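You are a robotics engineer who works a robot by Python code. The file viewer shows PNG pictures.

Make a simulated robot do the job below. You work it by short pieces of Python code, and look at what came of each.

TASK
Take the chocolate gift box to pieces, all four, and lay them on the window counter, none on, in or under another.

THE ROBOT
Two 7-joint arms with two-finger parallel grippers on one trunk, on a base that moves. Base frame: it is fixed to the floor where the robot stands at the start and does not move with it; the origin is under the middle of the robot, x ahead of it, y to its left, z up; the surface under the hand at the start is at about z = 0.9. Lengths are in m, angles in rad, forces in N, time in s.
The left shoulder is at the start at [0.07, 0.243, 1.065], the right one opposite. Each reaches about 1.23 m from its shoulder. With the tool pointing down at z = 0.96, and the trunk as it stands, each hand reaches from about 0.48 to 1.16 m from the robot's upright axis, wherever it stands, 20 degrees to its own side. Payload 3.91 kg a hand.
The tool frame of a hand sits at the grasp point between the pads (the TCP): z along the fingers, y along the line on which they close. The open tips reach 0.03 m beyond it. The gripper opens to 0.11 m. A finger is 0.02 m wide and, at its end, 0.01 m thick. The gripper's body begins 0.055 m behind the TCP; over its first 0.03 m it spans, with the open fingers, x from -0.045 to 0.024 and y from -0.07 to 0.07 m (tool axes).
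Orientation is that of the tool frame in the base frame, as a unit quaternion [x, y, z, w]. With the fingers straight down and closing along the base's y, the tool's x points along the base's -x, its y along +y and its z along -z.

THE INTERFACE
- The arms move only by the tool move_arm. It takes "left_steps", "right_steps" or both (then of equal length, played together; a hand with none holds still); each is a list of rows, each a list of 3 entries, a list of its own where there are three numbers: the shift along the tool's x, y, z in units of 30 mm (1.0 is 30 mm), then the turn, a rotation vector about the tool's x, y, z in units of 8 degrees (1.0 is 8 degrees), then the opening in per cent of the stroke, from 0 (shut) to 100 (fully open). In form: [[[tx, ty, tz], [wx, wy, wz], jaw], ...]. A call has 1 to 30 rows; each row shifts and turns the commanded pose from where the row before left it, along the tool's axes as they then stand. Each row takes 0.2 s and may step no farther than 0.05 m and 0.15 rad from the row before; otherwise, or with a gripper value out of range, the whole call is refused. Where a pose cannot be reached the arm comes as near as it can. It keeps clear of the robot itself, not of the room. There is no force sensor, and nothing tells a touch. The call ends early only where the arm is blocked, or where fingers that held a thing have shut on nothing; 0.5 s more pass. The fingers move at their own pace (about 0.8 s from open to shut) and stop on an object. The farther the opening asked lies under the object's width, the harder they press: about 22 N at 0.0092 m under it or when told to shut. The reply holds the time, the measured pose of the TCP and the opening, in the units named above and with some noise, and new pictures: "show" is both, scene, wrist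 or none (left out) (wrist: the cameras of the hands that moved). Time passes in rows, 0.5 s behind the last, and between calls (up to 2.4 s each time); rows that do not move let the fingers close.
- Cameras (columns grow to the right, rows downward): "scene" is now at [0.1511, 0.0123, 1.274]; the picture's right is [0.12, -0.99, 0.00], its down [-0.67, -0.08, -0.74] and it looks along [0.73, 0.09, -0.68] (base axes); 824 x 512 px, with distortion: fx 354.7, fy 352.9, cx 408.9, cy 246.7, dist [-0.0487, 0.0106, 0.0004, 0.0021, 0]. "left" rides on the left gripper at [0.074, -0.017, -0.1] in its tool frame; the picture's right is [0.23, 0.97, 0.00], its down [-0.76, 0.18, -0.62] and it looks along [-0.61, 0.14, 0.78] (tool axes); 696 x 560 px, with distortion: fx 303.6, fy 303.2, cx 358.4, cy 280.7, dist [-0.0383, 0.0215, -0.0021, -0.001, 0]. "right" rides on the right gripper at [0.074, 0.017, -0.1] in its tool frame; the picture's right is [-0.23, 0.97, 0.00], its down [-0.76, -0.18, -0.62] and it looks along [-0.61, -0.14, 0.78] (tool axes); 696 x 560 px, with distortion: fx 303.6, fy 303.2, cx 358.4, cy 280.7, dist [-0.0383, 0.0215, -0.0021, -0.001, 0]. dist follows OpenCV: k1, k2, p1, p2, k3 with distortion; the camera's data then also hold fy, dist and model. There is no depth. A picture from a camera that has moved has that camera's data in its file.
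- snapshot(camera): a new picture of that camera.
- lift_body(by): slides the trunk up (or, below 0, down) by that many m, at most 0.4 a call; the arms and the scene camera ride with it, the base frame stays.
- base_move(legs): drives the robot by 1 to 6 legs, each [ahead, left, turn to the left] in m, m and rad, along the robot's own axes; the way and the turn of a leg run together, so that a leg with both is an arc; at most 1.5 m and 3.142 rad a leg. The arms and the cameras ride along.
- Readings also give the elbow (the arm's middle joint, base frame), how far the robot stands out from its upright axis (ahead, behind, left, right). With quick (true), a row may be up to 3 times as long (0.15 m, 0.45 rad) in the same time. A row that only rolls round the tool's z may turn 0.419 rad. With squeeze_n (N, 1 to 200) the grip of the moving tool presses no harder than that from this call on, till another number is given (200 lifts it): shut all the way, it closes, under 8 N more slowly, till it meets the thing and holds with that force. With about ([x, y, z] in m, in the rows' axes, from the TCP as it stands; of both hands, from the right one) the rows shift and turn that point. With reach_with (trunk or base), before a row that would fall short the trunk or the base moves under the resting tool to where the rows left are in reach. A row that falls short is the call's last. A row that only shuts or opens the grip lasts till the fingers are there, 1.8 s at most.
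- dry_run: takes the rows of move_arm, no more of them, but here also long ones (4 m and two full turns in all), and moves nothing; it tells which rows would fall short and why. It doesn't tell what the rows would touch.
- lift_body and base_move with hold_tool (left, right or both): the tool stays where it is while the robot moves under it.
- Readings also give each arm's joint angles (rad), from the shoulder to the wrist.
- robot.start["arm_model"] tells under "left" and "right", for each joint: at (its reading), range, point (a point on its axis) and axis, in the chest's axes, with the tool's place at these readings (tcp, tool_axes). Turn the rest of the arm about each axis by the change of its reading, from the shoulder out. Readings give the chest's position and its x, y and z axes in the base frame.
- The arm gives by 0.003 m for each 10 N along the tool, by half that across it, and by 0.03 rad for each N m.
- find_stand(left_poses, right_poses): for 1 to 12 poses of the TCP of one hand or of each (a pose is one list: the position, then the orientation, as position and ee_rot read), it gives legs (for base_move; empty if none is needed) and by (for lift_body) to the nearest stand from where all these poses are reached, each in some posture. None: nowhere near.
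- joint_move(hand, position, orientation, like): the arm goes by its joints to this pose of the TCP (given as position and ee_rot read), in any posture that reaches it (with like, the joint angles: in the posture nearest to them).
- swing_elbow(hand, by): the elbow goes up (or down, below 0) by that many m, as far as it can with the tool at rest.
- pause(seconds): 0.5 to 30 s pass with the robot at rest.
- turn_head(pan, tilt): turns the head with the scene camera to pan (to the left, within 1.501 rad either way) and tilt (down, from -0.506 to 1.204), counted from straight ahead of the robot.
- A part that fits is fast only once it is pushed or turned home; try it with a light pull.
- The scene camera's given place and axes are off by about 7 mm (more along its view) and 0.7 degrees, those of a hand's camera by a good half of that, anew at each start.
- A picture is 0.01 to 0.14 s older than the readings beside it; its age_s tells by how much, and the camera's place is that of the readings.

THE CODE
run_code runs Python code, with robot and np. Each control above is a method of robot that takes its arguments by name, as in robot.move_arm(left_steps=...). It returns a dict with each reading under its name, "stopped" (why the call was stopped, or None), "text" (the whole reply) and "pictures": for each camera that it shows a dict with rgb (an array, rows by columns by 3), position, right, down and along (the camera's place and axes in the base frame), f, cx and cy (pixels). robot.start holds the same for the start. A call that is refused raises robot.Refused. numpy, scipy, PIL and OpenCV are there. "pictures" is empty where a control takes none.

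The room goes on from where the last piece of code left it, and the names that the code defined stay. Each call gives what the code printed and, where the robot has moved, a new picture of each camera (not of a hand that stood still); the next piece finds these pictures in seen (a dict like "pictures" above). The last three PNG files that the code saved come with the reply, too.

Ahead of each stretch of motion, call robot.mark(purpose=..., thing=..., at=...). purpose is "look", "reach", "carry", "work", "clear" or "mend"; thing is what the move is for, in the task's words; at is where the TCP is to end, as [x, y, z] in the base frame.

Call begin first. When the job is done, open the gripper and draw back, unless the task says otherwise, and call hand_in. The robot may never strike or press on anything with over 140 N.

Request:
begin()

```text
The code runs in /workdir/runs/start0.
t: 0.0
left_position: [0.7244, 0.4008, 1.1427]
left_ee_rot: [0.0, 1.0, 0.0, -0.001]
left_grip_width: 0.11
left_joint angles: [1.705, 1.037, -1.211, 1.773, 1.74, -2.014, 0.785]
left_elbow: [0.3691, 0.6911, 1.1185]
right_position: [0.7213, -0.166, 1.227]
right_ee_rot: [-0.001, 1.0, -0.001, -0.001]
right_grip_width: 0.1098
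right_joint angles: [1.854, 0.688, -1.255, 1.719, -1.26, 2.012, -2.004]
right_elbow: [0.4899, -0.5557, 1.1985]
trunk travel left (down, up): [-0.51, 0.43]
robot x, y, heading: [-0.0011, 0.0001, -0.003]
stands out: [0.791, 0.27, 0.785, 0.649]
chest position: [0.0105, 0.0016, 1.0627]
chest axes: [[1.0, 0.0, -0.0095], [0.0, 1.0, -0.0014], [0.0095, 0.0014, 1.0]]
head pan, tilt: [0.117, 0.733]
at 0 s; pictures: scene, right, left
```

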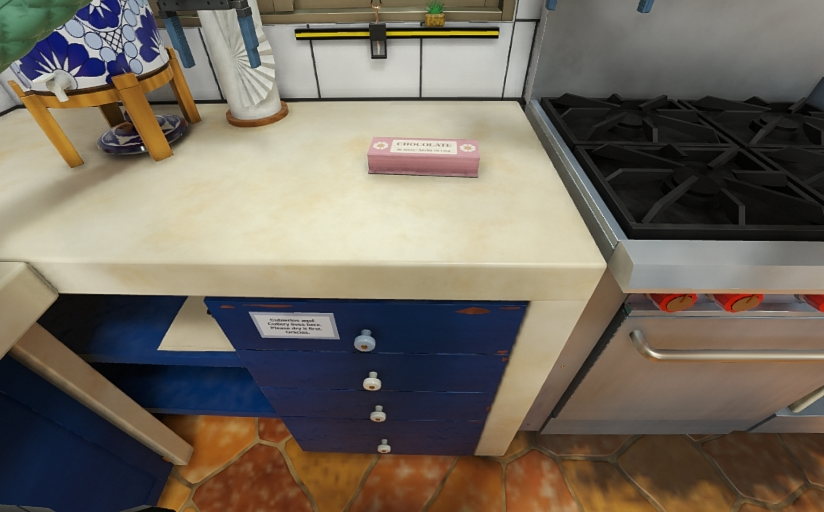

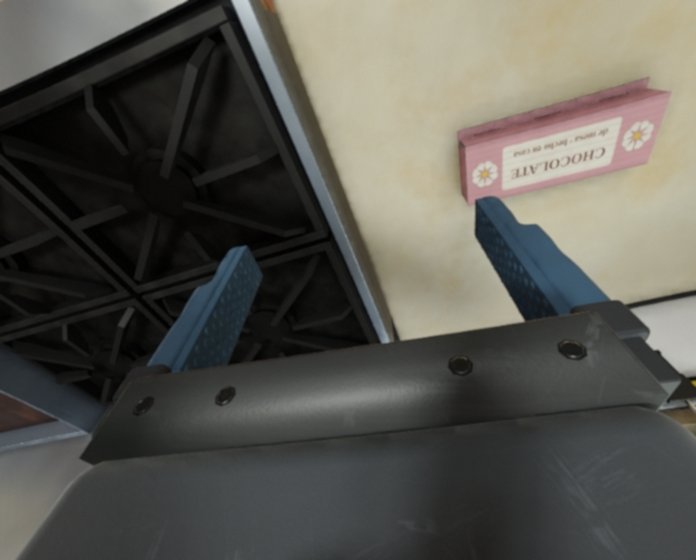

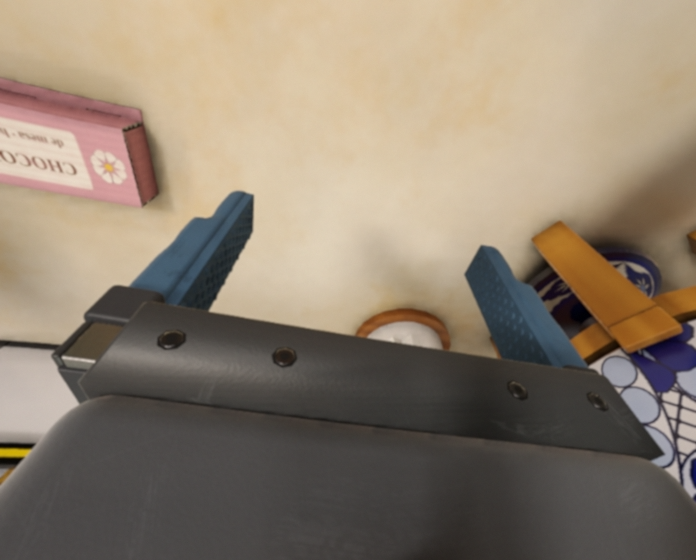

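```python
from PIL import Image
import cv2
S=robot.start
print(S.keys())
for k,p in S['pictures'].items():
    print(k,{a:b for a,b in p.items() if a!='rgb'})
def crop(p,box,name,s=5):
    im=Image.fromarray(p['rgb']).crop(box); im=im.resize((im.width*s,im.height*s),Image.BICUBIC); im.save(name)
P=S['pictures']
crop(P['scene'],(350,115,500,195),'a.png',8)
crop(P['right'],(440,60,690,220),'b.png',5)
crop(P['left'],(0,60,200,220),'c.png',6)
print(S['arm_model'])
```

```text
dict_keys(['stopped', 'text', 't', 'left_position', 'left_ee_rot', 'left_grip_width', 'left_joint angles', 'left_elbow', 'right_position', 'right_ee_rot', 'right_grip_width', 'right_joint angles', 'right_elbow', 'trunk travel left (down, up)', 'robot x, y, heading', 'stands out', 'chest position', 'chest axes', 'head pan, tilt', 'pictures', 'arm_model'])
scene {'position': array([0.1511, 0.0123, 1.274 ]), 'right': array([ 1.170e-01, -9.931e-01,  3.000e-04]), 'down': array([-0.672 , -0.0794, -0.7363]), 'along': array([ 0.7312,  0.086 , -0.6767]), 'f': 354.7, 'cx': 408.9, 'cy': 246.7, 'fy': 352.9, 'dist': array([-0.0487,  0.0106,  0.0004,  0.0021,  0.    ]), 'model': 'radial', 'age_s': 0.044}
right {'position': array([ 0.6474, -0.1495,  1.327 ]), 'right': array([ 2.286e-01,  9.735e-01, -9.000e-04]), 'down': array([ 0.7622, -0.1784,  0.6223]), 'along': array([ 0.6056, -0.1429, -0.7827]), 'f': 303.6, 'cx': 358.4, 'cy': 280.7, 'fy': 303.2, 'dist': array([-0.0383,  0.0215, -0.0021, -0.001 ,  0.    ]), 'model': 'radial', 'age_s': 0.036}
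left {'position': array([0.6509, 0.3845, 1.2429]), 'right': array([-2.282e-01,  9.736e-01,  6.000e-04]), 'down': array([0.7624, 0.1783, 0.622 ]), 'along': array([ 0.6055,  0.1425, -0.7831]), 'f': 303.6, 'cx': 358.4, 'cy': 280.7, 'fy': 303.2, 'dist': array([-0.0383,  0.0215, -0.0021, -0.001 ,  0.    ]), 'model': 'radial', 'age_s': 0.039}
{'left': {'at': [1.70466, 1.03742, -1.21161, 1.77308, 1.73974, -2.01341, 0.78522], 'range': [[-1.15192, 2.96706], [-0.40143, 2.56563], [-2.56563, 2.56563], [0.03491, 2.51327], [-2.86234, 2.86234], [-2.00713, 2.00713], [-3.00197, 3.00197]], 'point': [[0.0599, 0.1543, 0.0015], [0.0599, 0.241, 0.0017], [0.1415, 0.3806, 0.0137], [0.3598, 0.6889, 0.0588], [0.4845, 0.6144, 0.1349], [0.6988, 0.3972, 0.2837], [0.6998, 0.3973, 0.2287]], 'axis': [[0.0, -1.0, -0.0014], [-0.1429, -0.0014, 0.9897], [-0.5032, -0.861, -0.0739], [0.4334, -0.1775, -0.8836], [-0.6313, 0.6399, -0.4382], [-0.7068, -0.7072, -0.0144], [-0.018, -0.0024, 0.9998]], 'slides': [False, False, False, False, False, False, False], 'tcp': [0.7022, 0.3977, 0.0937], 'tool_axes': [[-0.9998, -0.0001, -0.018], [-0.0001, 1.0, 0.0024], [0.018, 0.0024, -0.9998]]}, 'right': {'at': [1.85424, 0.68731, -1.25437, 1.71967, -1.26048, 2.01184, -2.00434], 'range': [[-1.15192, 2.96706], [-0.40143, 2.56563], [-2.56563, 2.56563], [0.03491, 2.51327], [-2.86234, 2.86234], [-2.00713, 2.00713], [-3.00197, 3.00197]], 'point': [[0.0599, -0.1574, 0.0011], [0.0599, -0.244, 0.001], [0.1799, -0.347, 0.037], [0.4782, -0.56, 0.1388], [0.5675, -0.4483, 0.219], [0.6938, -0.17, 0.3666], [0.6948, -0.1699, 0.3116]], 'axis': [[0.0, -1.0, -0.0014], [0.2888, 0.0014, -0.9574], [0.7401, -0.6347, 0.2224], [-0.4635, -0.2418, 0.8525], [0.3722, 0.82, 0.4349], [-0.9073, 0.4202, -0.0159], [0.0182, 0.0015, -0.9998]], 'slides': [False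, False, False, False, False, False, False], 'tcp': [0.6973, -0.1697, 0.1767], 'tool_axes': [[-0.9998, 0.0002, -0.0182], [0.0001, 1.0, 0.0015], [0.0182, 0.0015, -0.9998]]}}
at 0 s; pictures: a.png, b.png, c.png
```

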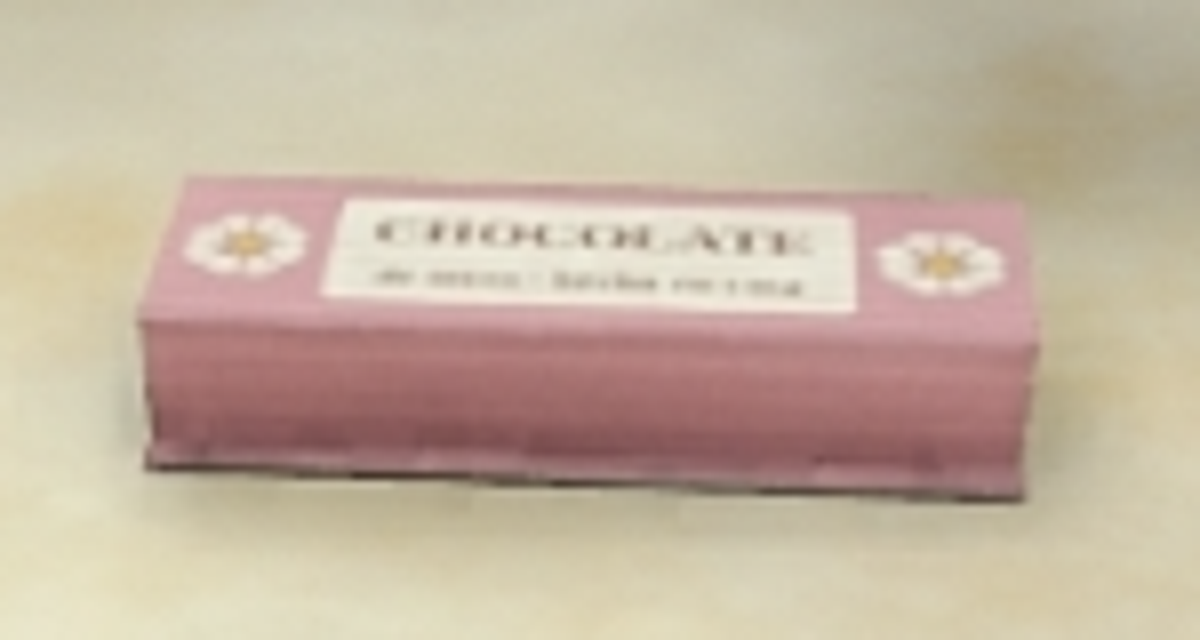

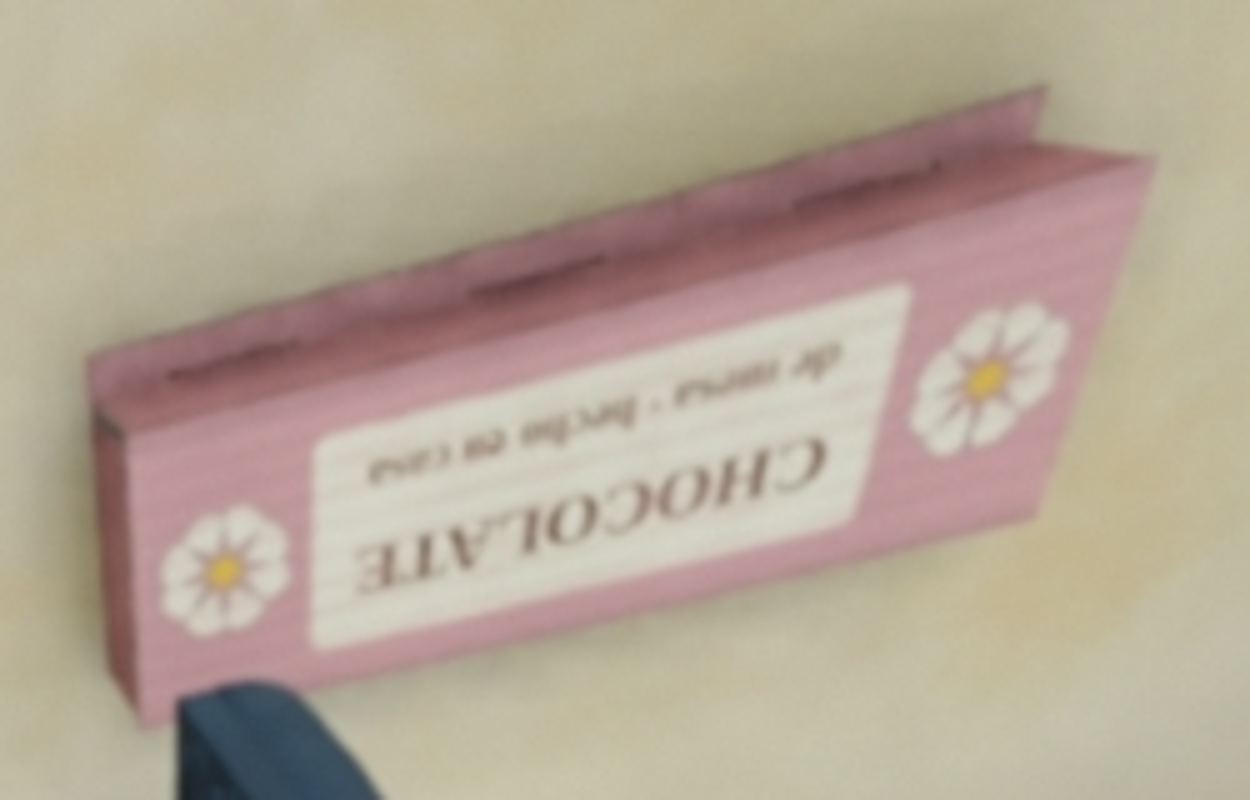

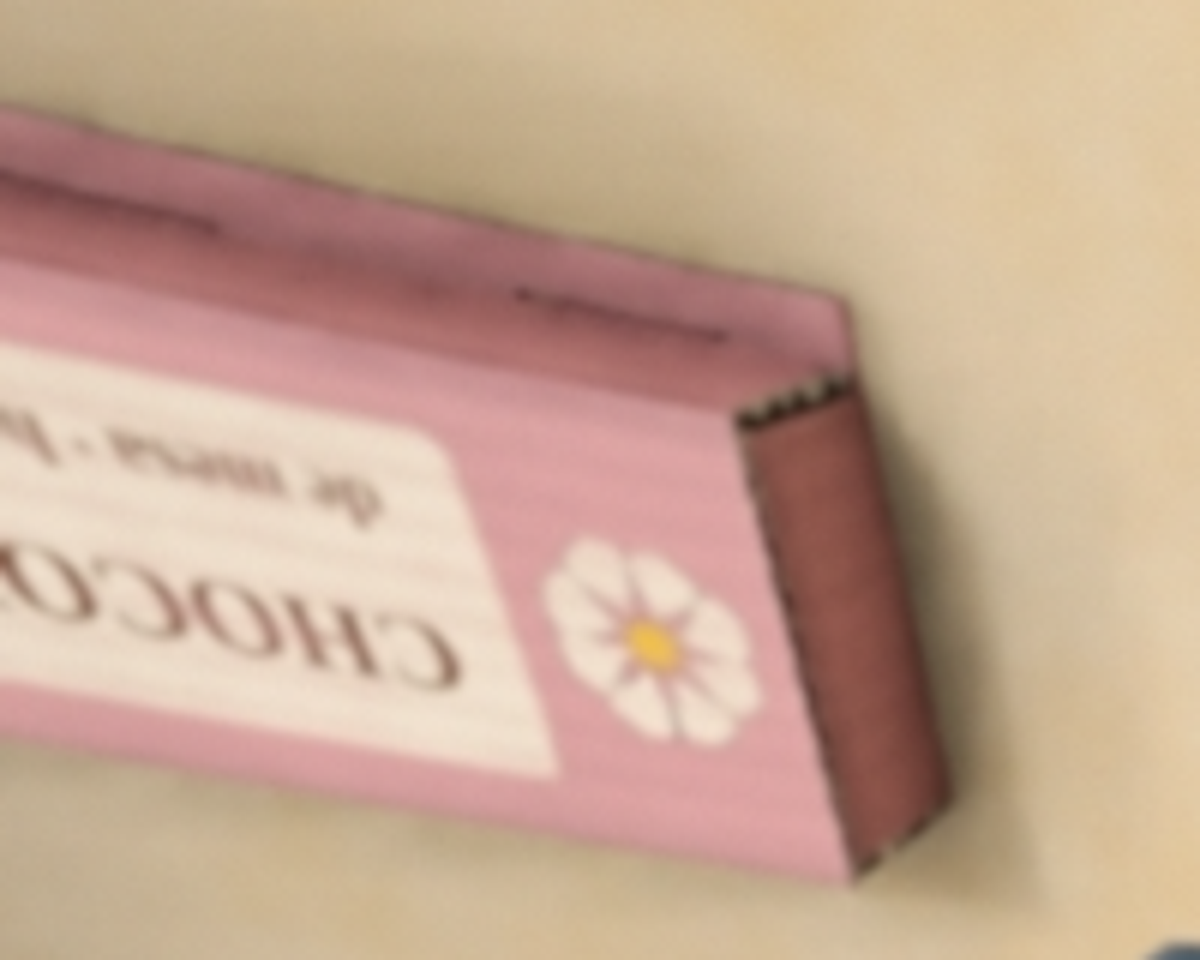

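```python
def avg(cam,n=8):
    ims=[]
    for i in range(n):
        r=robot.snapshot(camera=cam); p=r['pictures'][cam]; ims.append(p['rgb'].astype(float))
    p=dict(p); p['rgb']=np.clip(np.mean(ims,0),0,255).astype(np.uint8); return p
A={c:avg(c) for c in ['scene','left','right']}
crop(A['scene'],(350,115,500,195),'a.png',8)
crop(A['right'],(440,60,690,220),'b.png',5)
crop(A['left'],(0,60,200,220),'c.png',6)
def K(p): return np.array([[p['f'],0,p['cx']],[0,p['fy'],p['cy']],[0,0,1.]])
def ray(p,uv):
    n=cv2.undistortPoints(np.array([[uv]],float),K(p),np.array(p['dist']))[0,0]
    d=n[0]*p['right']+n[1]*p['down']+p['along']
    return np.array(p['position']),d/np.linalg.norm(d)
def onz(p,uv,z):
    o,d=ray(p,uv); return o+d*(z-o[2])/d[2]
def tri(*obs):
    M=np.zeros((3,3));b=np.zeros(3);R=[]
    for p,uv in obs:
        o,d=ray(p,uv);Q=np.eye(3)-np.outer(d,d);M+=Q;b+=Q@o;R.append((Q,o))
    x=np.linalg.solve(M,b);return x,[round(float(np.linalg.norm(Q@(x-o))),4) for Q,o in R]
def proj(p,X):
    X=np.atleast_2d(X)-p['position'];C=np.stack([X@p['right'],X@p['down'],X@p['along']],1)
    return cv2.projectPoints(C,np.zeros(3),np.zeros(3),K(p),np.array(p['dist']))[0][:,0]
np.set_printoptions(precision=4,suppress=True)
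sc=lambda x,y:(350+x/8-.5,115+y/8-.5)
rc=lambda x,y:(440+x/5-.5,60+y/5-.5)
lc=lambda x,y:(0+x/6-.5,60+y/6-.5)
s,r,l=P['scene'],P['right'],P['left']
print('flowerL',tri((s,sc(243,243)),(r,rc(986,381)),(l,lc(652,647))))
print('flowerR',tri((s,sc(940,263)),(r,rc(224,571))))
print('top near L',tri((s,sc(138,318)),(r,rc(1157,158)),(l,lc(735,415))))
print('top far L',tri((s,sc(187,177)),(r,rc(1038,517)),(l,lc(853,884))))
print('top near R',tri((s,sc(1040,345)),(r,rc(127,437))))
print('top far R',tri((s,sc(1025,200)),(r,rc(143,728))))
print('flange L',tri((s,sc(146,465)),(r,rc(1048,86)),(l,lc(847,298))))
print('flange R',tri((s,sc(1025,495)),(r,rc(87,358))))
print(robot.snapshot(camera='scene')['text'])
```

```text
flowerL (array([0.8091, 0.1552, 0.9365]), [0.007, 0.0015, 0.0067])
flowerR (array([ 0.8105, -0.0256,  0.9459]), [0.0006, 0.0006])
top near L (array([0.7685, 0.1757, 0.9351]), [0.0084, 0.0019, 0.0081])
top far L (array([0.8479, 0.1786, 0.9355]), [0.0077, 0.0023, 0.0069])
top near R (array([ 0.7724, -0.0489,  0.9453]), [0.0008, 0.0008])
top far R (array([ 0.8488, -0.0469,  0.9461]), [0.0012, 0.0012])
flange L (array([0.7575, 0.175 , 0.8997]), [0.0093, 0.0018, 0.0087])
flange R (array([ 0.762 , -0.0494,  0.9103]), [0.001, 0.001])
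taken
at 0 s; pictures: a.png, b.png, c.png
```

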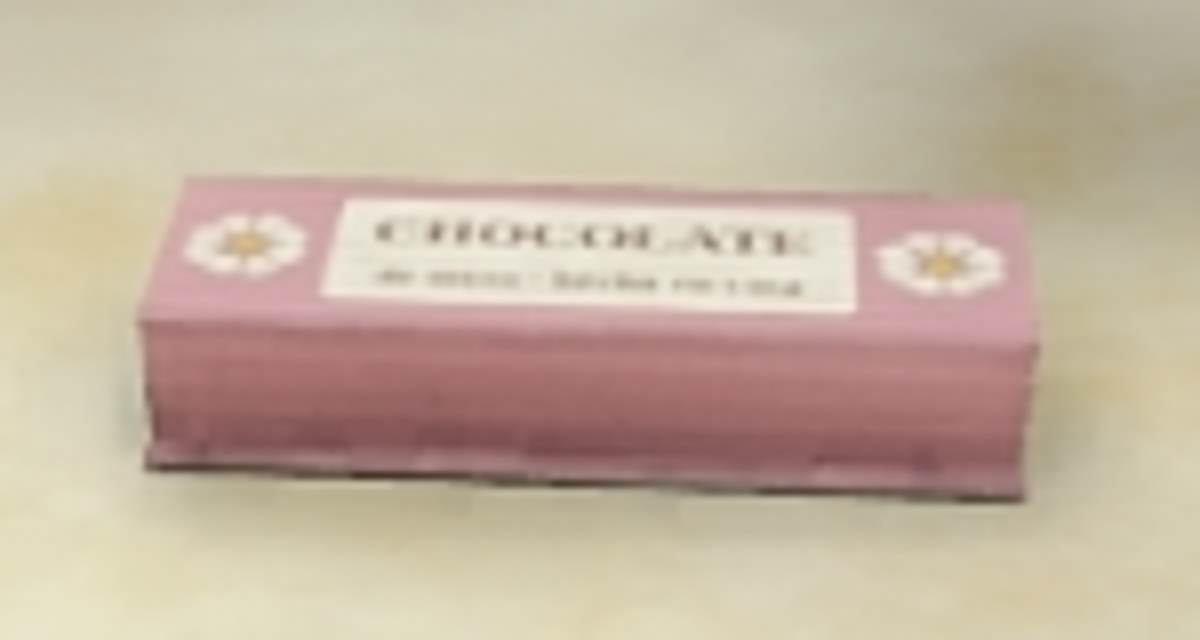

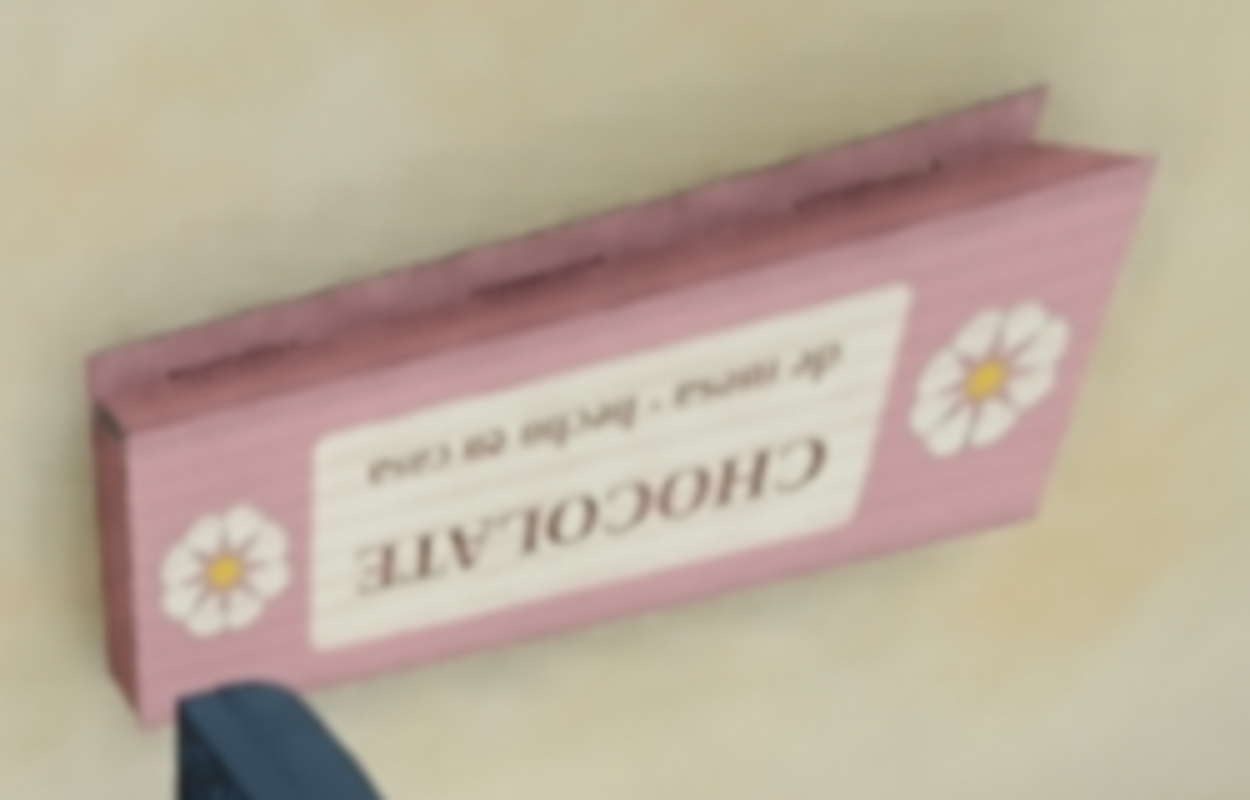

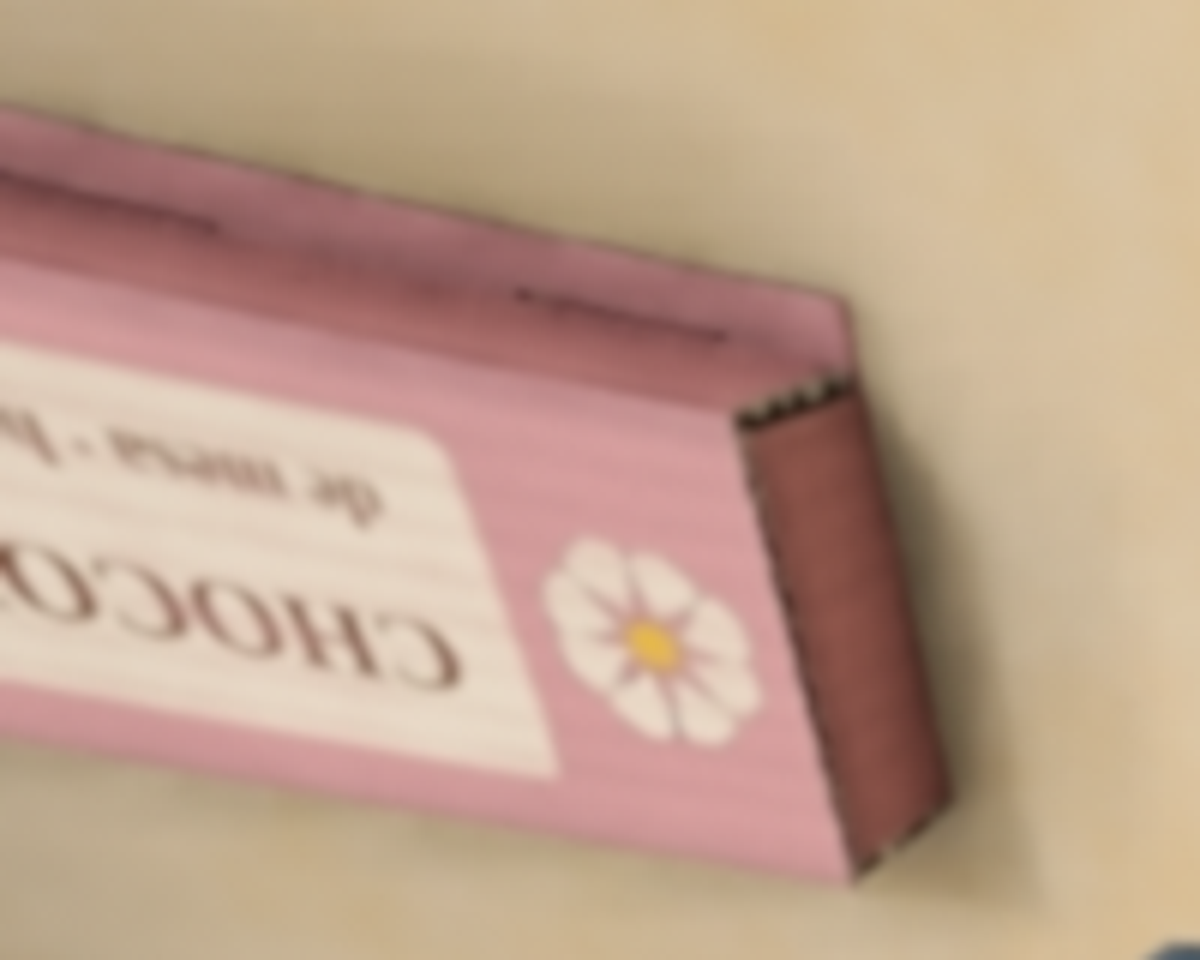

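```python
from PIL import ImageDraw
from scipy.spatial.transform import Rotation as Rot, Slerp
for n,a,b in [('flowerL',(986,381),(652,647)),('nearL',(1157,158),(735,415)),('farL',(1038,517),(853,884)),('flangeL',(1048,86),(847,298)),('wallfoot',(1030,143),(856,372))]:
    print(n,tri((r,rc(*a)),(l,lc(*b))))
def topmap(p,z,xr=(0.4,1.25),yr=(-0.35,0.95),res=0.001,name='map.png',grid=0.1):
    xs=np.arange(xr[1],xr[0],-res);ys=np.arange(yr[1],yr[0],-res)
    X,Y=np.meshgrid(xs,ys,indexing='ij');Pn=np.stack([X,Y,np.full_like(X,z)],-1).reshape(-1,3)
    D=Pn-p['position'];c=np.stack([D@p['right'],D@p['down'],D@p['along']],1)
    x=c[:,0]/c[:,2];y=c[:,1]/c[:,2];k1,k2,p1,p2,k3=p['dist'];r2=x*x+y*y;f=1+k1*r2+k2*r2*r2
    u=(x*f+2*p1*x*y+p2*(r2+2*x*x))*p['f']+p['cx'];v=(y*f+p1*(r2+2*y*y)+2*p2*x*y)*p['fy']+p['cy']
    u[c[:,2]<0.01]=-9
    im=cv2.remap(p['rgb'],u.reshape(X.shape).astype(np.float32),v.reshape(X.shape).astype(np.float32),cv2.INTER_CUBIC)
    im=Image.fromarray(im);d=ImageDraw.Draw(im,'RGBA')
    for x in np.arange(np.ceil(xr[0]/grid)*grid,xr[1],grid):
        v=(xr[1]-x)/res;d.line([(0,v),(im.width,v)],fill=(0,255,255,70));d.text((2,v),'%.2f'%x,fill=(255,0,0,255))
    for y in np.arange(np.ceil(yr[0]/grid)*grid,yr[1],grid):
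        u=(yr[1]-y)/res;d.line([(u,0),(u,im.height)],fill=(0,255,255,70));d.text((u+2,2),'%.2f'%y,fill=(255,0,0,255))
    im.save(name)
topmap(A['scene'],0.9)
def pose(R_,h): return np.array(R_[h+'_position']),Rot.from_quat(R_[h+'_ee_rot'])
for h in ['left','right']:
    p0,R0=pose(S,h)
    im=Image.fromarray(A[h]['rgb']).crop((100,160,660,420));im=im.resize((im.width*3,im.height*3),Image.BICUBIC);d=ImageDraw.Draw(im)
    for sy in(-1,1):
        for sx in(-1,1):
            for yy in (0.055,0.065):
              for zz in (0.03,0):
                u,v=proj(A[h],p0+R0.apply([0.01*sx,yy*sy,zz]))[0];u=(u+.5-100)*3;v=(v+.5-160)*3
                d.ellipse([u-3,v-3,u+3,v+3],fill='red' if zz else 'yellow')
    im.save(h+'.png')
```

```text
flowerL (array([0.8085, 0.1591, 0.9326]), [0.0024, 0.0024])
nearL (array([0.7674, 0.1808, 0.9309]), [0.0029, 0.0029])
farL (array([0.8473, 0.1832, 0.9322]), [0.0024, 0.0024])
flangeL (array([0.7563, 0.1805, 0.8947]), [0.0027, 0.0027])
wallfoot (array([0.7677, 0.1801, 0.8955]), [0.0026, 0.0026])
at 0 s; pictures: map.png, left.png, right.png
```

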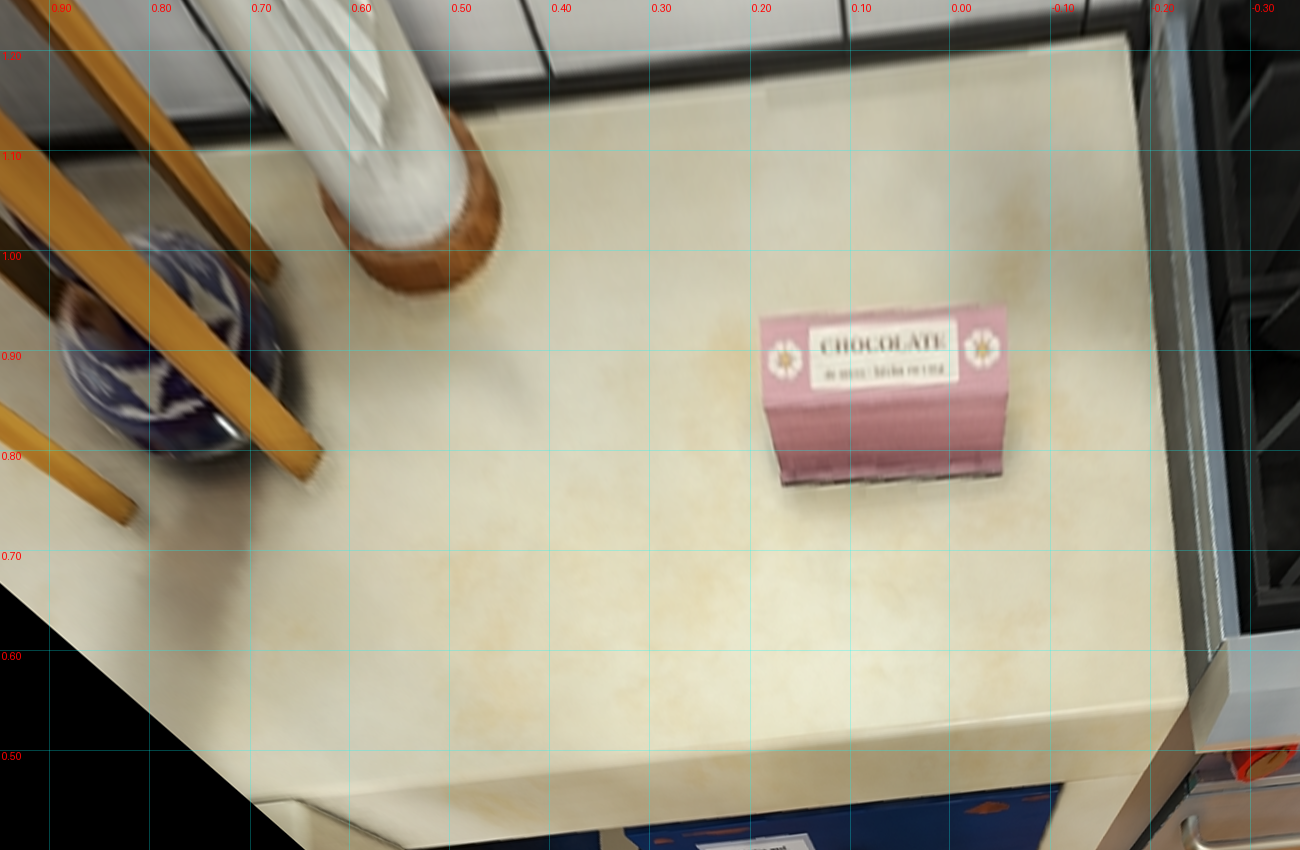

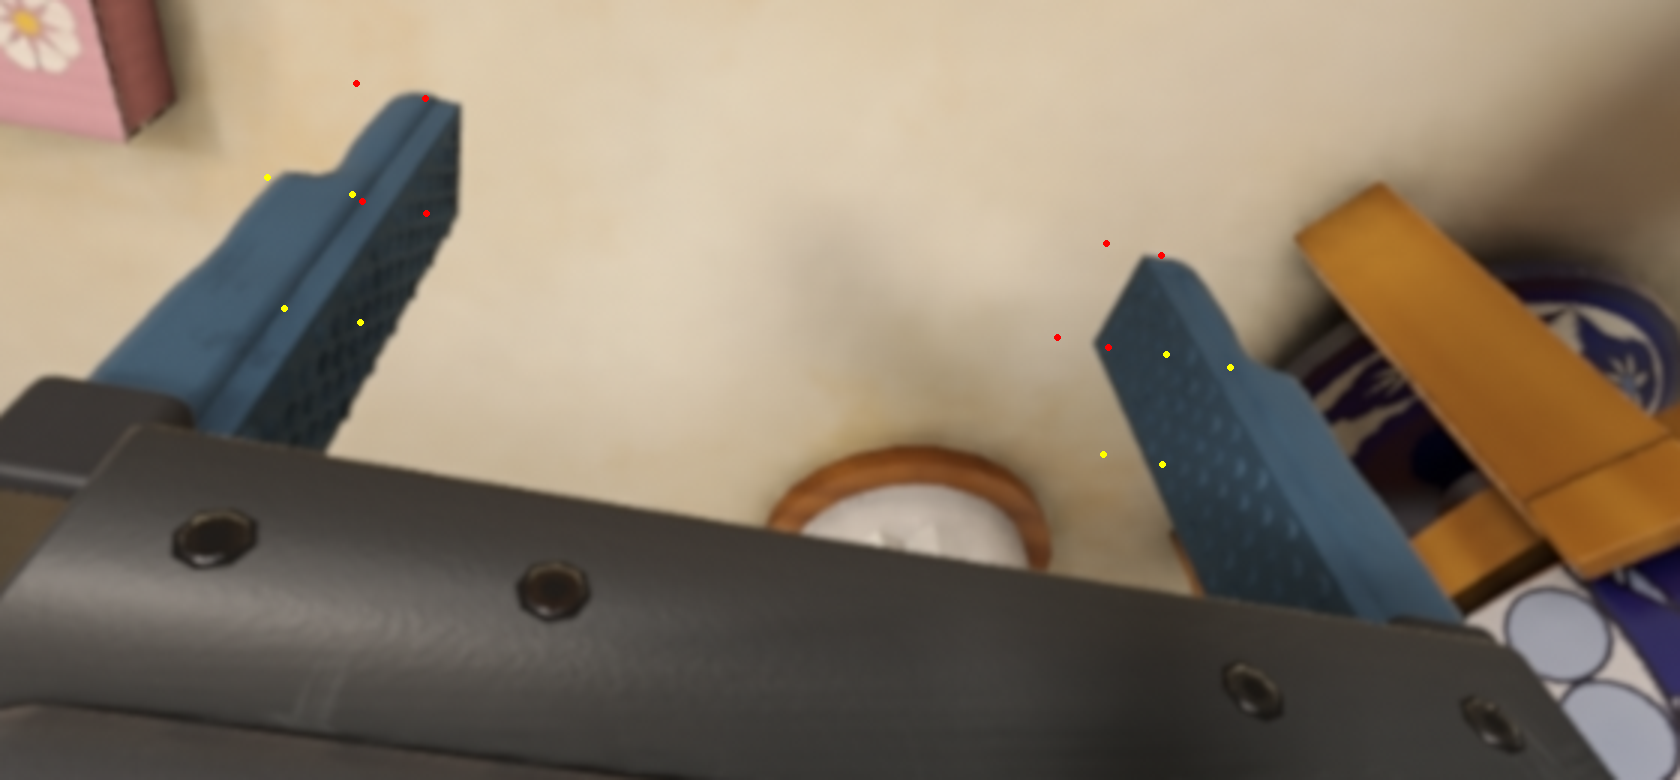

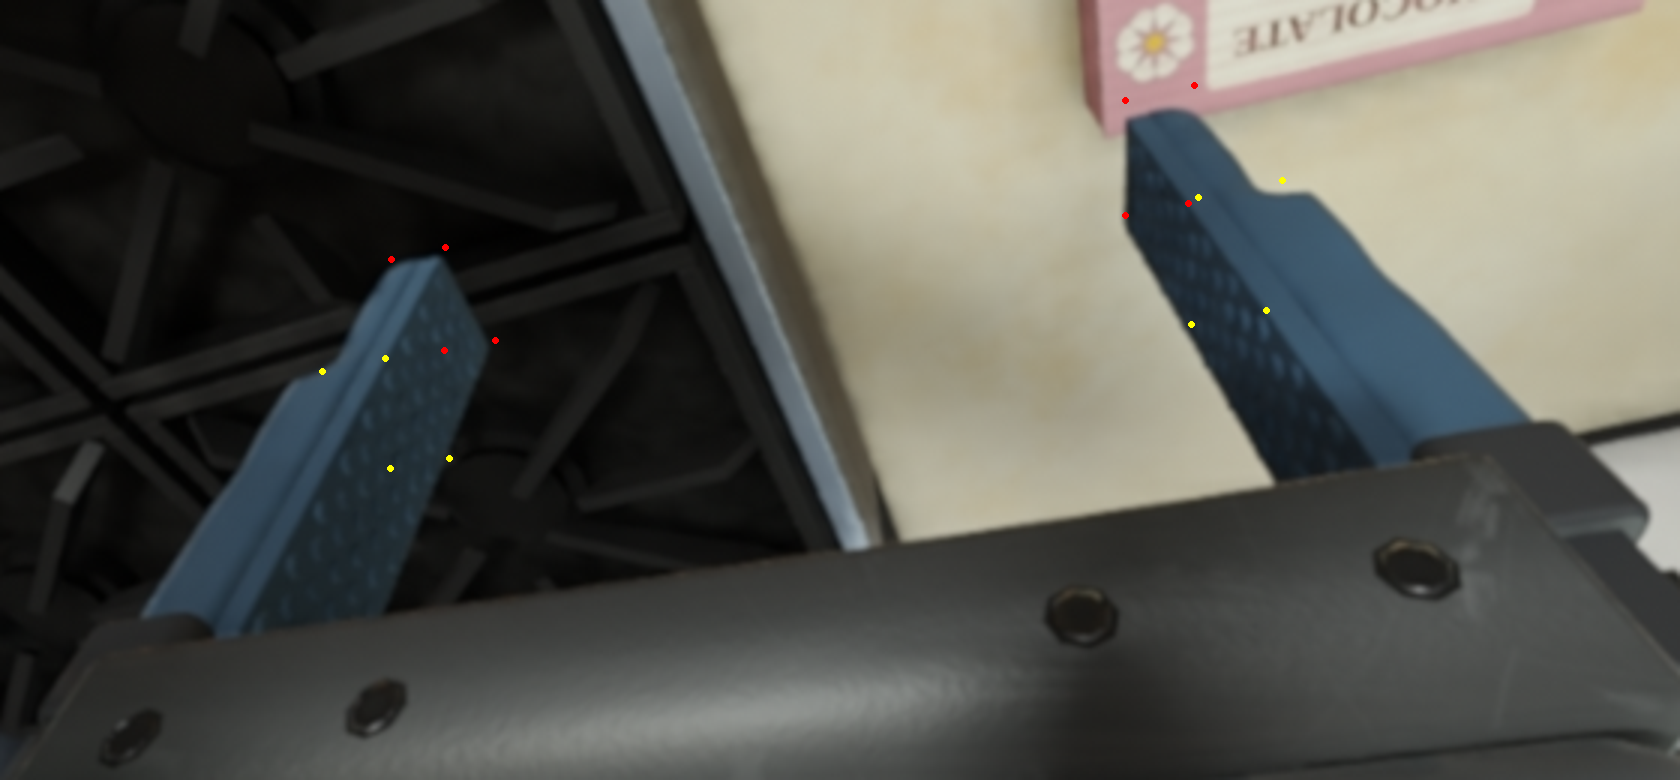

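```python
from scipy.optimize import least_squares
CAL={c:np.zeros(6) for c in['scene','left','right']}
def corr(p,c,d=None):
    d=CAL[c] if d is None else d
    M=np.stack([p['right'],p['down'],p['along']],1);U,_,V=np.linalg.svd(M);M=U@V
    q=dict(p);q['position']=np.array(p['position'])+M@d[:3];M=M@Rot.from_rotvec(d[3:]).as_matrix()
    q['right'],q['down'],q['along']=M.T;return q
tc=lambda x,y:(100+x/3-.5,160+y/3-.5)
OBS=[] # cam,pic,uv,fn(params)->X,sigma
PR={'bx':(0.808,.05),'by':(0.065,.05),'byaw':(0,.2),'L':(.225,.05),'W':(.078,.05),'zt':(.937,.05),'H':(.036,.02),'F':(.011,.01),'fl':(.09,.02),
    'xb':(.024,.003),'zb':(-.065,.02),'y1':(.02,.02),'y2':(.045,.02),'fw':(.01,.0005),'ft':(.03,.0007)}
def bp(q,a,b,z):
    c,s_=np.cos(q['byaw']),np.sin(q['byaw']);return np.array([q['bx']+c*a-s_*b,q['by']+s_*a+c*b,z])
BP={'flowerL':lambda q:bp(q,0,q['fl'],q['zt']),'flowerR':lambda q:bp(q,0,-q['fl'],q['zt']),
'nearL':lambda q:bp(q,-q['W']/2,q['L']/2,q['zt']),'farL':lambda q:bp(q,q['W']/2,q['L']/2,q['zt']),
'nearR':lambda q:bp(q,-q['W']/2,-q['L']/2,q['zt']),'farR':lambda q:bp(q,q['W']/2,-q['L']/2,q['zt']),
'flL':lambda q:bp(q,-q['W']/2-q['F'],q['L']/2,q['zt']-q['H']),'flR':lambda q:bp(q,-q['W']/2-q['F'],-q['L']/2,q['zt']-q['H'])}
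for n,uv in dict(flowerL=(243,243),flowerR=(940,263),nearL=(138,318),farL=(187,177),nearR=(1040,345),farR=(1025,200),flL=(146,463),flR=(1025,493)).items(): OBS.append(('scene',s,sc(*uv),BP[n],.5))
for n,uv in dict(flowerL=(986,381),flowerR=(224,571),nearL=(1157,158),farL=(1038,517),nearR=(127,437),farR=(143,728),flL=(1048,86),flR=(87,358)).items(): OBS.append(('right',r,rc(*uv),BP[n],.6))
for n,uv in dict(flowerL=(652,647),nearL=(735,415),farL=(853,884),flL=(847,298)).items(): OBS.append(('left',l,lc(*uv),BP[n],.6))
T={'left':([(461,105),(458,214),(1143,256),(1094,343)],[(214,537),(553,590),(1252,690),(1493,723)]),
   'right':([(441,256),(490,345),(1127,121),(1127,229)],[(131,735),(376,707),(1081,615),(1416,568)])}
for h in T:
    p0,R0=pose(S,h)
    for uv,(sx,sy) in zip(T[h][0],[(1,-1),(-1,-1),(1,1),(-1,1)]):
        OBS.append((h,P[h],tc(*uv),(lambda q,p0=p0,R0=R0,sx=sx,sy=sy:p0+R0.apply([q['fw']*sx,.055*sy,q['ft']])),.8))
    for uv,(k,sy) in zip(T[h][1],[('y2',-1),('y1',-1),('y1',1),('y2',1)]):
        OBS.append((h,P[h],tc(*uv),(lambda q,p0=p0,R0=R0,k=k,sy=sy:p0+R0.apply([q['xb'],q[k]*sy,q['zb']])),1.))
def bundle(verbose=True):
    keys=list(PR);cams=list(CAL)
    sg=np.concatenate([[.006,.006,.009,.01,.01,.01],[.004,.004,.005,.006,.006,.006],[.004,.004,.005,.006,.006,.006]])
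    def f(x):
        q=dict(zip(keys,x[18:]));res=[];cache={}
        for c,p,uv,fn,sig in OBS:
            if id(p) not in cache: i=cams.index(c);cache[id(p)]=corr(p,c,x[6*i:6*i+6])
            res+=list((proj(cache[id(p)],fn(q))[0]-uv)/sig)
        return np.concatenate([res,x[:18]/sg,[(q[k]-PR[k][0])/PR[k][1] for k in keys]])
    x0=np.concatenate([np.zeros(18),[PR[k][0] for k in keys]])
    o=least_squares(f,x0,x_scale=.01,loss='soft_l1',f_scale=2)
    sd=np.sqrt(np.diag(np.linalg.inv(o.jac.T@o.jac)))
    for i,c in enumerate(cams): CAL[c]=o.x[6*i:6*i+6];print(c,CAL[c],sd[6*i:6*i+6])
    q=dict(zip(keys,o.x[18:]));print({k:(round(float(q[k]),4),round(float(sd[18+i]),4)) for i,k in enumerate(keys)})
    if verbose:print(np.round(o.fun[:2*len(OBS)],1))
    return q
Q=bundle()
```

```text
scene [-0.0021  0.0059 -0.0107 -0.0069 -0.0092  0.0037] [0.0046 0.0047 0.0035 0.0065 0.006  0.0037]
left [-0.0057 -0.0005  0.0016  0.0048  0.0004 -0.005 ] [0.0006 0.0008 0.0007 0.0044 0.0035 0.002 ]
right [-0.0001 -0.002   0.0011 -0.0005  0.0038 -0.0087] [0.0005 0.0007 0.0007 0.0039 0.003  0.0018]
{'bx': (0.8088, 0.0013), 'by': (0.0676, 0.0007), 'byaw': (0.0417, 0.003), 'L': (0.2229, 0.0006), 'W': (0.0788, 0.0006), 'zt': (0.9341, 0.0017), 'H': (0.0363, 0.0007), 'F': (0.0109, 0.0005), 'fl': (0.0891, 0.0004), 'xb': (0.0232, 0.0008), 'zb': (-0.0627, 0.0009), 'y1': (0.0247, 0.0004), 'y2': (0.045, 0.0007), 'fw': (0.0094, 0.0002), 'ft': (0.0299, 0.0007)}
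[ 1.3  0.4  0.5  0.5 -0.2 -0.5 -0.1 -0.5  0.3 -0.3 -1.  -0.5 -1.   0.5
  0.2  0.6 -0.7 -0.5 -0.1 -0.2  1.  -0.  -0.9  0.1  0.3  0.5 -0.   0.3
  0.5  0.4  0.1 -0.3  1.  -1.2 -1.3  0.7  0.4 -0.3 -0.2  0.4  0.1 -0.
  0.1  0.4  0.1 -0.5 -0.4  0.2 -0.1  0.2 -0.  -0.   0.2 -0.1 -0.1 -0.1
  0.5  1.  -0.3  0.7  0.2 -0.9 -0.3 -0.8  0.1  0.3 -0.  -0.3 -0.1  0.
  0.  -0. ]
at 0 s; pictures: none, as the robot has not moved
```

```python
crop(A['scene'],(500,80,824,300),'a.png',4)
im=Image.fromarray((255*(A['right']['rgb']/255.)**0.5).astype(np.uint8)).crop((0,0,420,400)).resize((1260,1200),Image.BICUBIC);im.save('b.png')
im=Image.fromarray((255*(A['scene']['rgb']/255.)**0.5).astype(np.uint8)).crop((500,80,824,300)).resize((1296,880),Image.BICUBIC);im.save('a.png')
CMD={h:[*pose(S,h),100.] for h in['left','right']}
Z=np.array([0,0,1.])
def axes(yaw): return np.array([np.cos(yaw),np.sin(yaw),0]),np.array([-np.sin(yaw),np.cos(yaw),0])
def slant(u,deg):
    a=np.radians(deg);z=u*np.cos(a)-Z*np.sin(a);x=u*np.sin(a)+Z*np.cos(a);return Rot.from_matrix(np.stack([x,np.cross(z,x),z],1))
def torows(h,seq):
    p,R,_=CMD[h];rows=[]
    for p1,R1,j in seq:
        rows.append([list(map(float,R.inv().apply(p1-p)/.03)),list(map(float,(R.inv()*R1).as_rotvec()/np.radians(8))),float(j)]);p,R=p1,R1
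    return rows
ex,u=axes(Q['byaw']);C=np.array([Q['bx'],Q['by'],0])
Rl=slant(u,90);Rr=slant(u,26)
pl=C+u*0.085+Z*0.94
pr=C-u*(Q['L']/2+0.06)+Z*0.935
print(robot.dry_run(left_steps=torows('left',[(pl+Z*.07,Rl,100),(pl,Rl,100)]),right_steps=torows('right',[(pr+Z*.04,Rr,0),(pr,Rr,0)]))['text'])
```

```text
every row is in reach
at 0 s; pictures: scene, b.png, a.png
```

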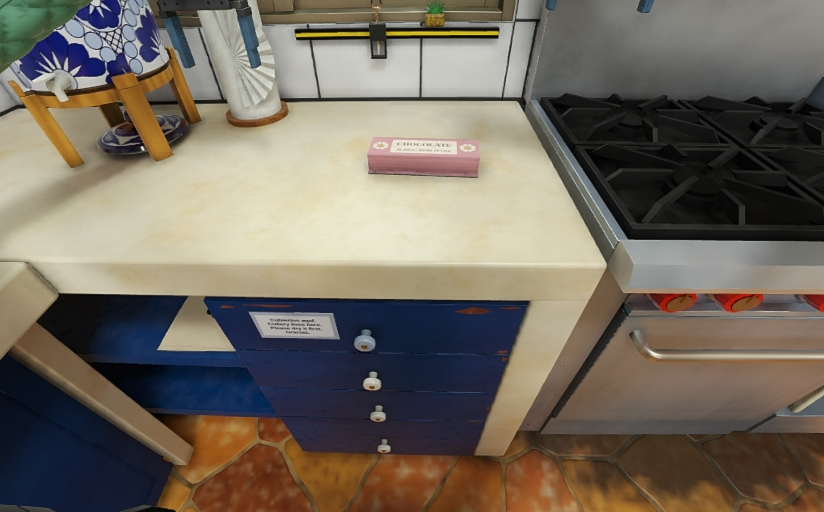

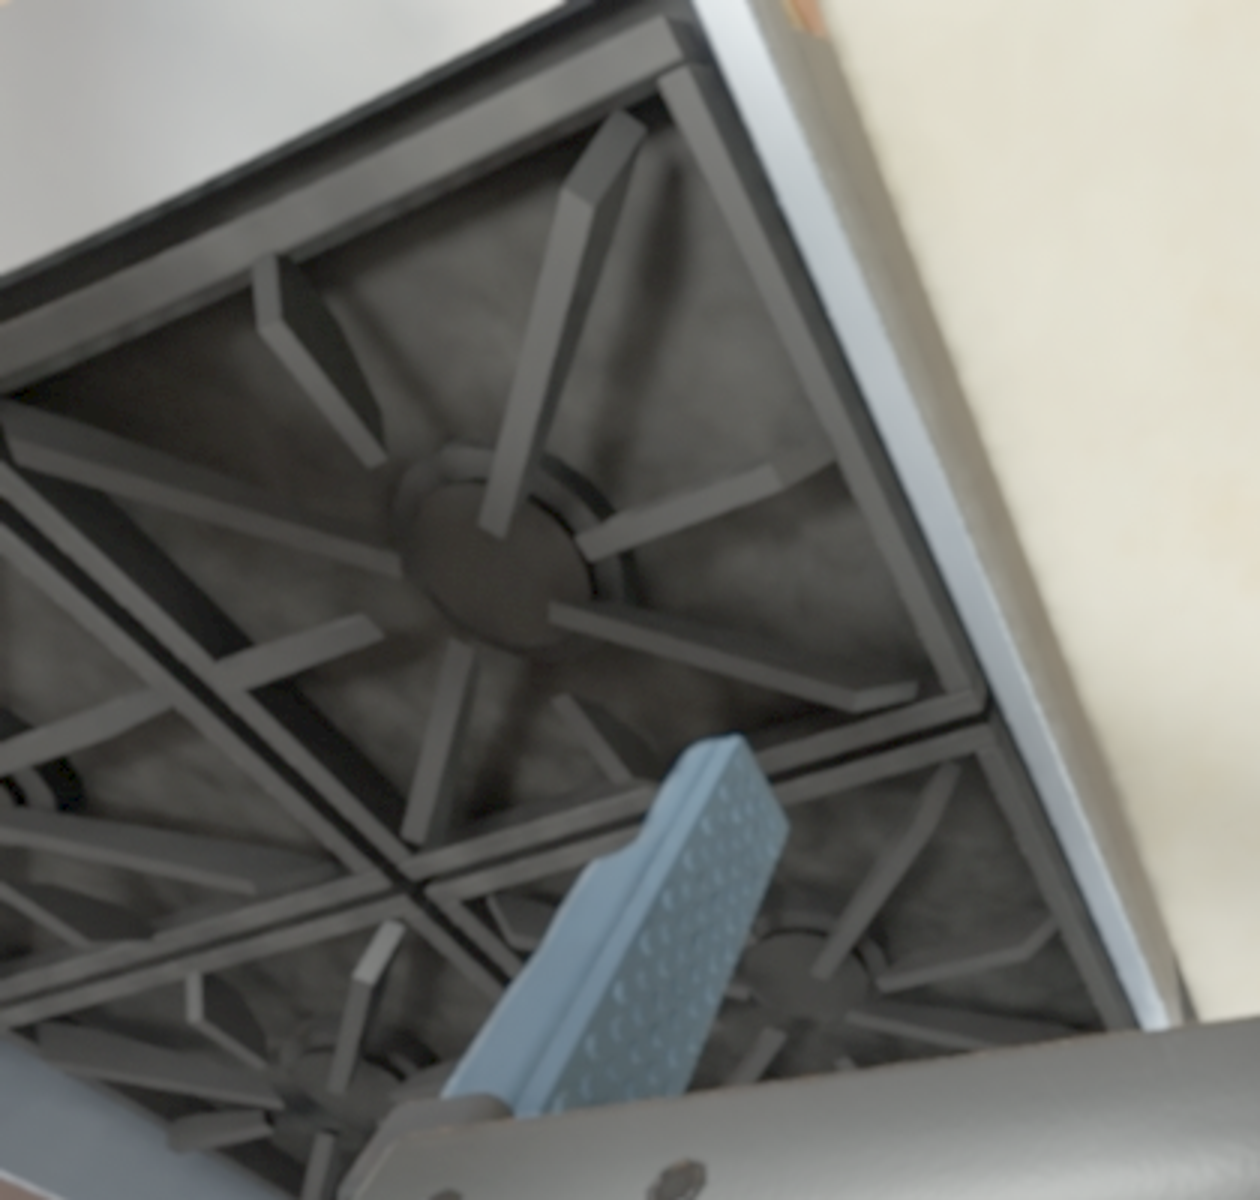

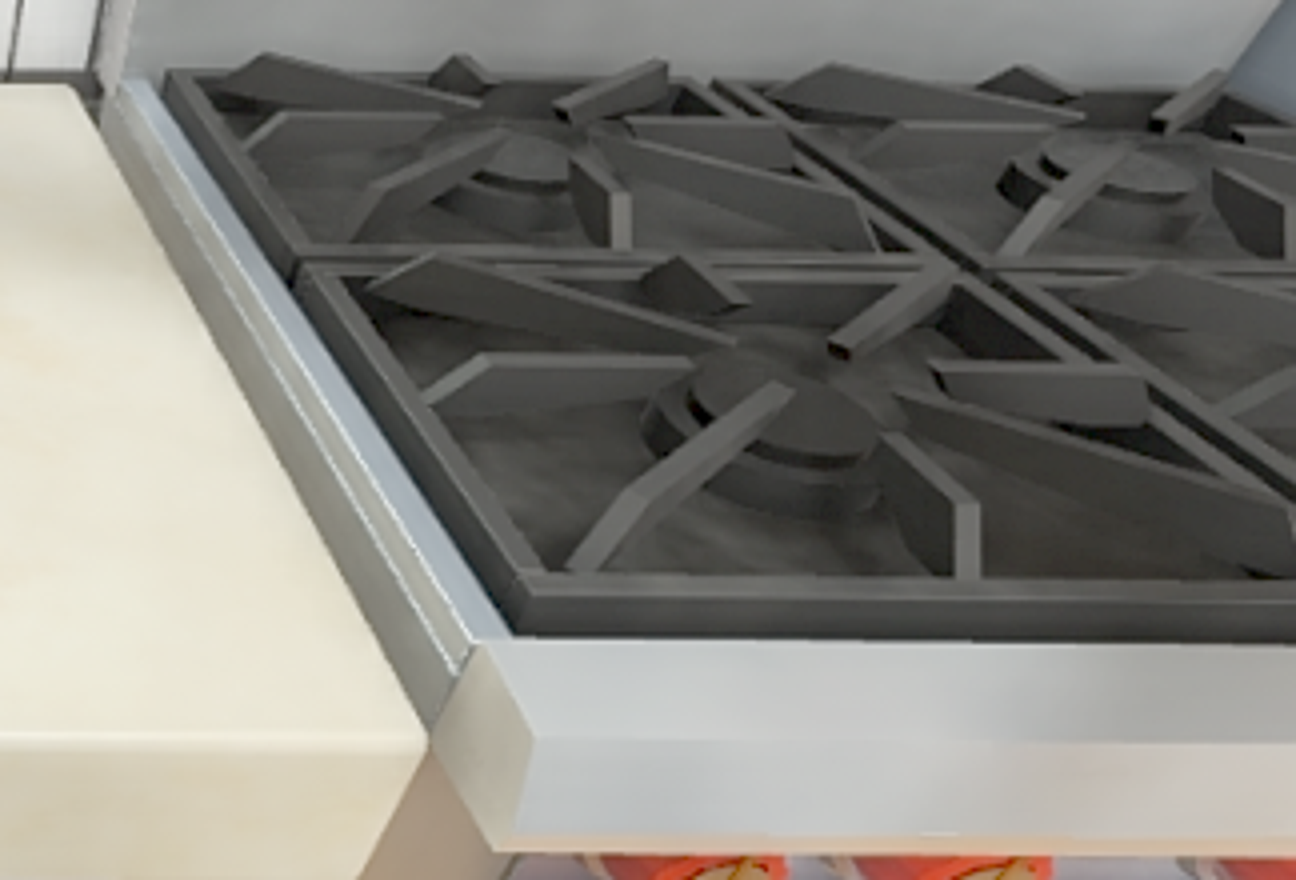

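```python
s2,r2=corr(s,'scene'),corr(r,'right')
for a,b in [((637,497),(580,198)),((782,388),(493,530)),((485,360),(775,476)),((437,258),(853,703)),((966,505),(268,322)),((975,268),(412,882))]:
    print(tri((s2,(500+a[0]/4-.5,80+a[1]/4-.5)),(r2,(b[0]/3-.5,b[1]/3-.5))))
```

```text
(array([ 0.6276, -0.3184,  0.9517]), [0.0, 0.0])
(array([ 0.7211, -0.416 ,  0.9516]), [0.0001, 0.0001])
(array([ 0.7271, -0.2912,  0.9524]), [0.0006, 0.0006])
(array([ 0.8323, -0.3006,  0.9494]), [0.0002, 0.0002])
(array([ 0.6364, -0.4478,  0.9531]), [0.0005, 0.0005])
(array([ 0.8961, -0.6034,  0.9322]), [0.0009, 0.0009])
at 0 s; pictures: none, as the robot has not moved
```

```python
Rl=slant(-u,26)
pl=C+u*(Q['L']/2+0.06)+Z*0.935
pr=C-u*0.085+Z*0.94
for sg in(-1,1):
    Rr=slant(sg*u,90)
    d=robot.dry_run(left_steps=torows('left',[(pl+Z*.04,Rl,0),(pl,Rl,0),(pl-u*.06-Z*.01,Rl,0)]),right_steps=torows('right',[(pr+Z*.07,Rr,100),(pr,Rr,100),(pr-u*.06,Rr,100)]))
    print(sg,d)
```

```text
-1 {'stopped': None, 'text': 'right hand would fall short: row 1, 2, 3 (row 1: joint 7 at its end (1 is at the shoulder); short by 0.103 m and 0.593 rad; another posture of the arm reaches the last pose; with reach_with the robot looks for a place from which the rows are in reach)', 'right hand would fall short': 'row 1, 2, 3 (row 1: joint 7 at its end (1 is at the shoulder); short by 0.103 m and 0.593 rad; another posture of the arm reaches the last pose; with reach_with the robot looks for a place from which the rows are in reach)', 'pictures': {}}
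1 {'stopped': None, 'text': 'every row is in reach', 'every row is in reach': '', 'pictures': {}}
at 0 s; pictures: scene
```

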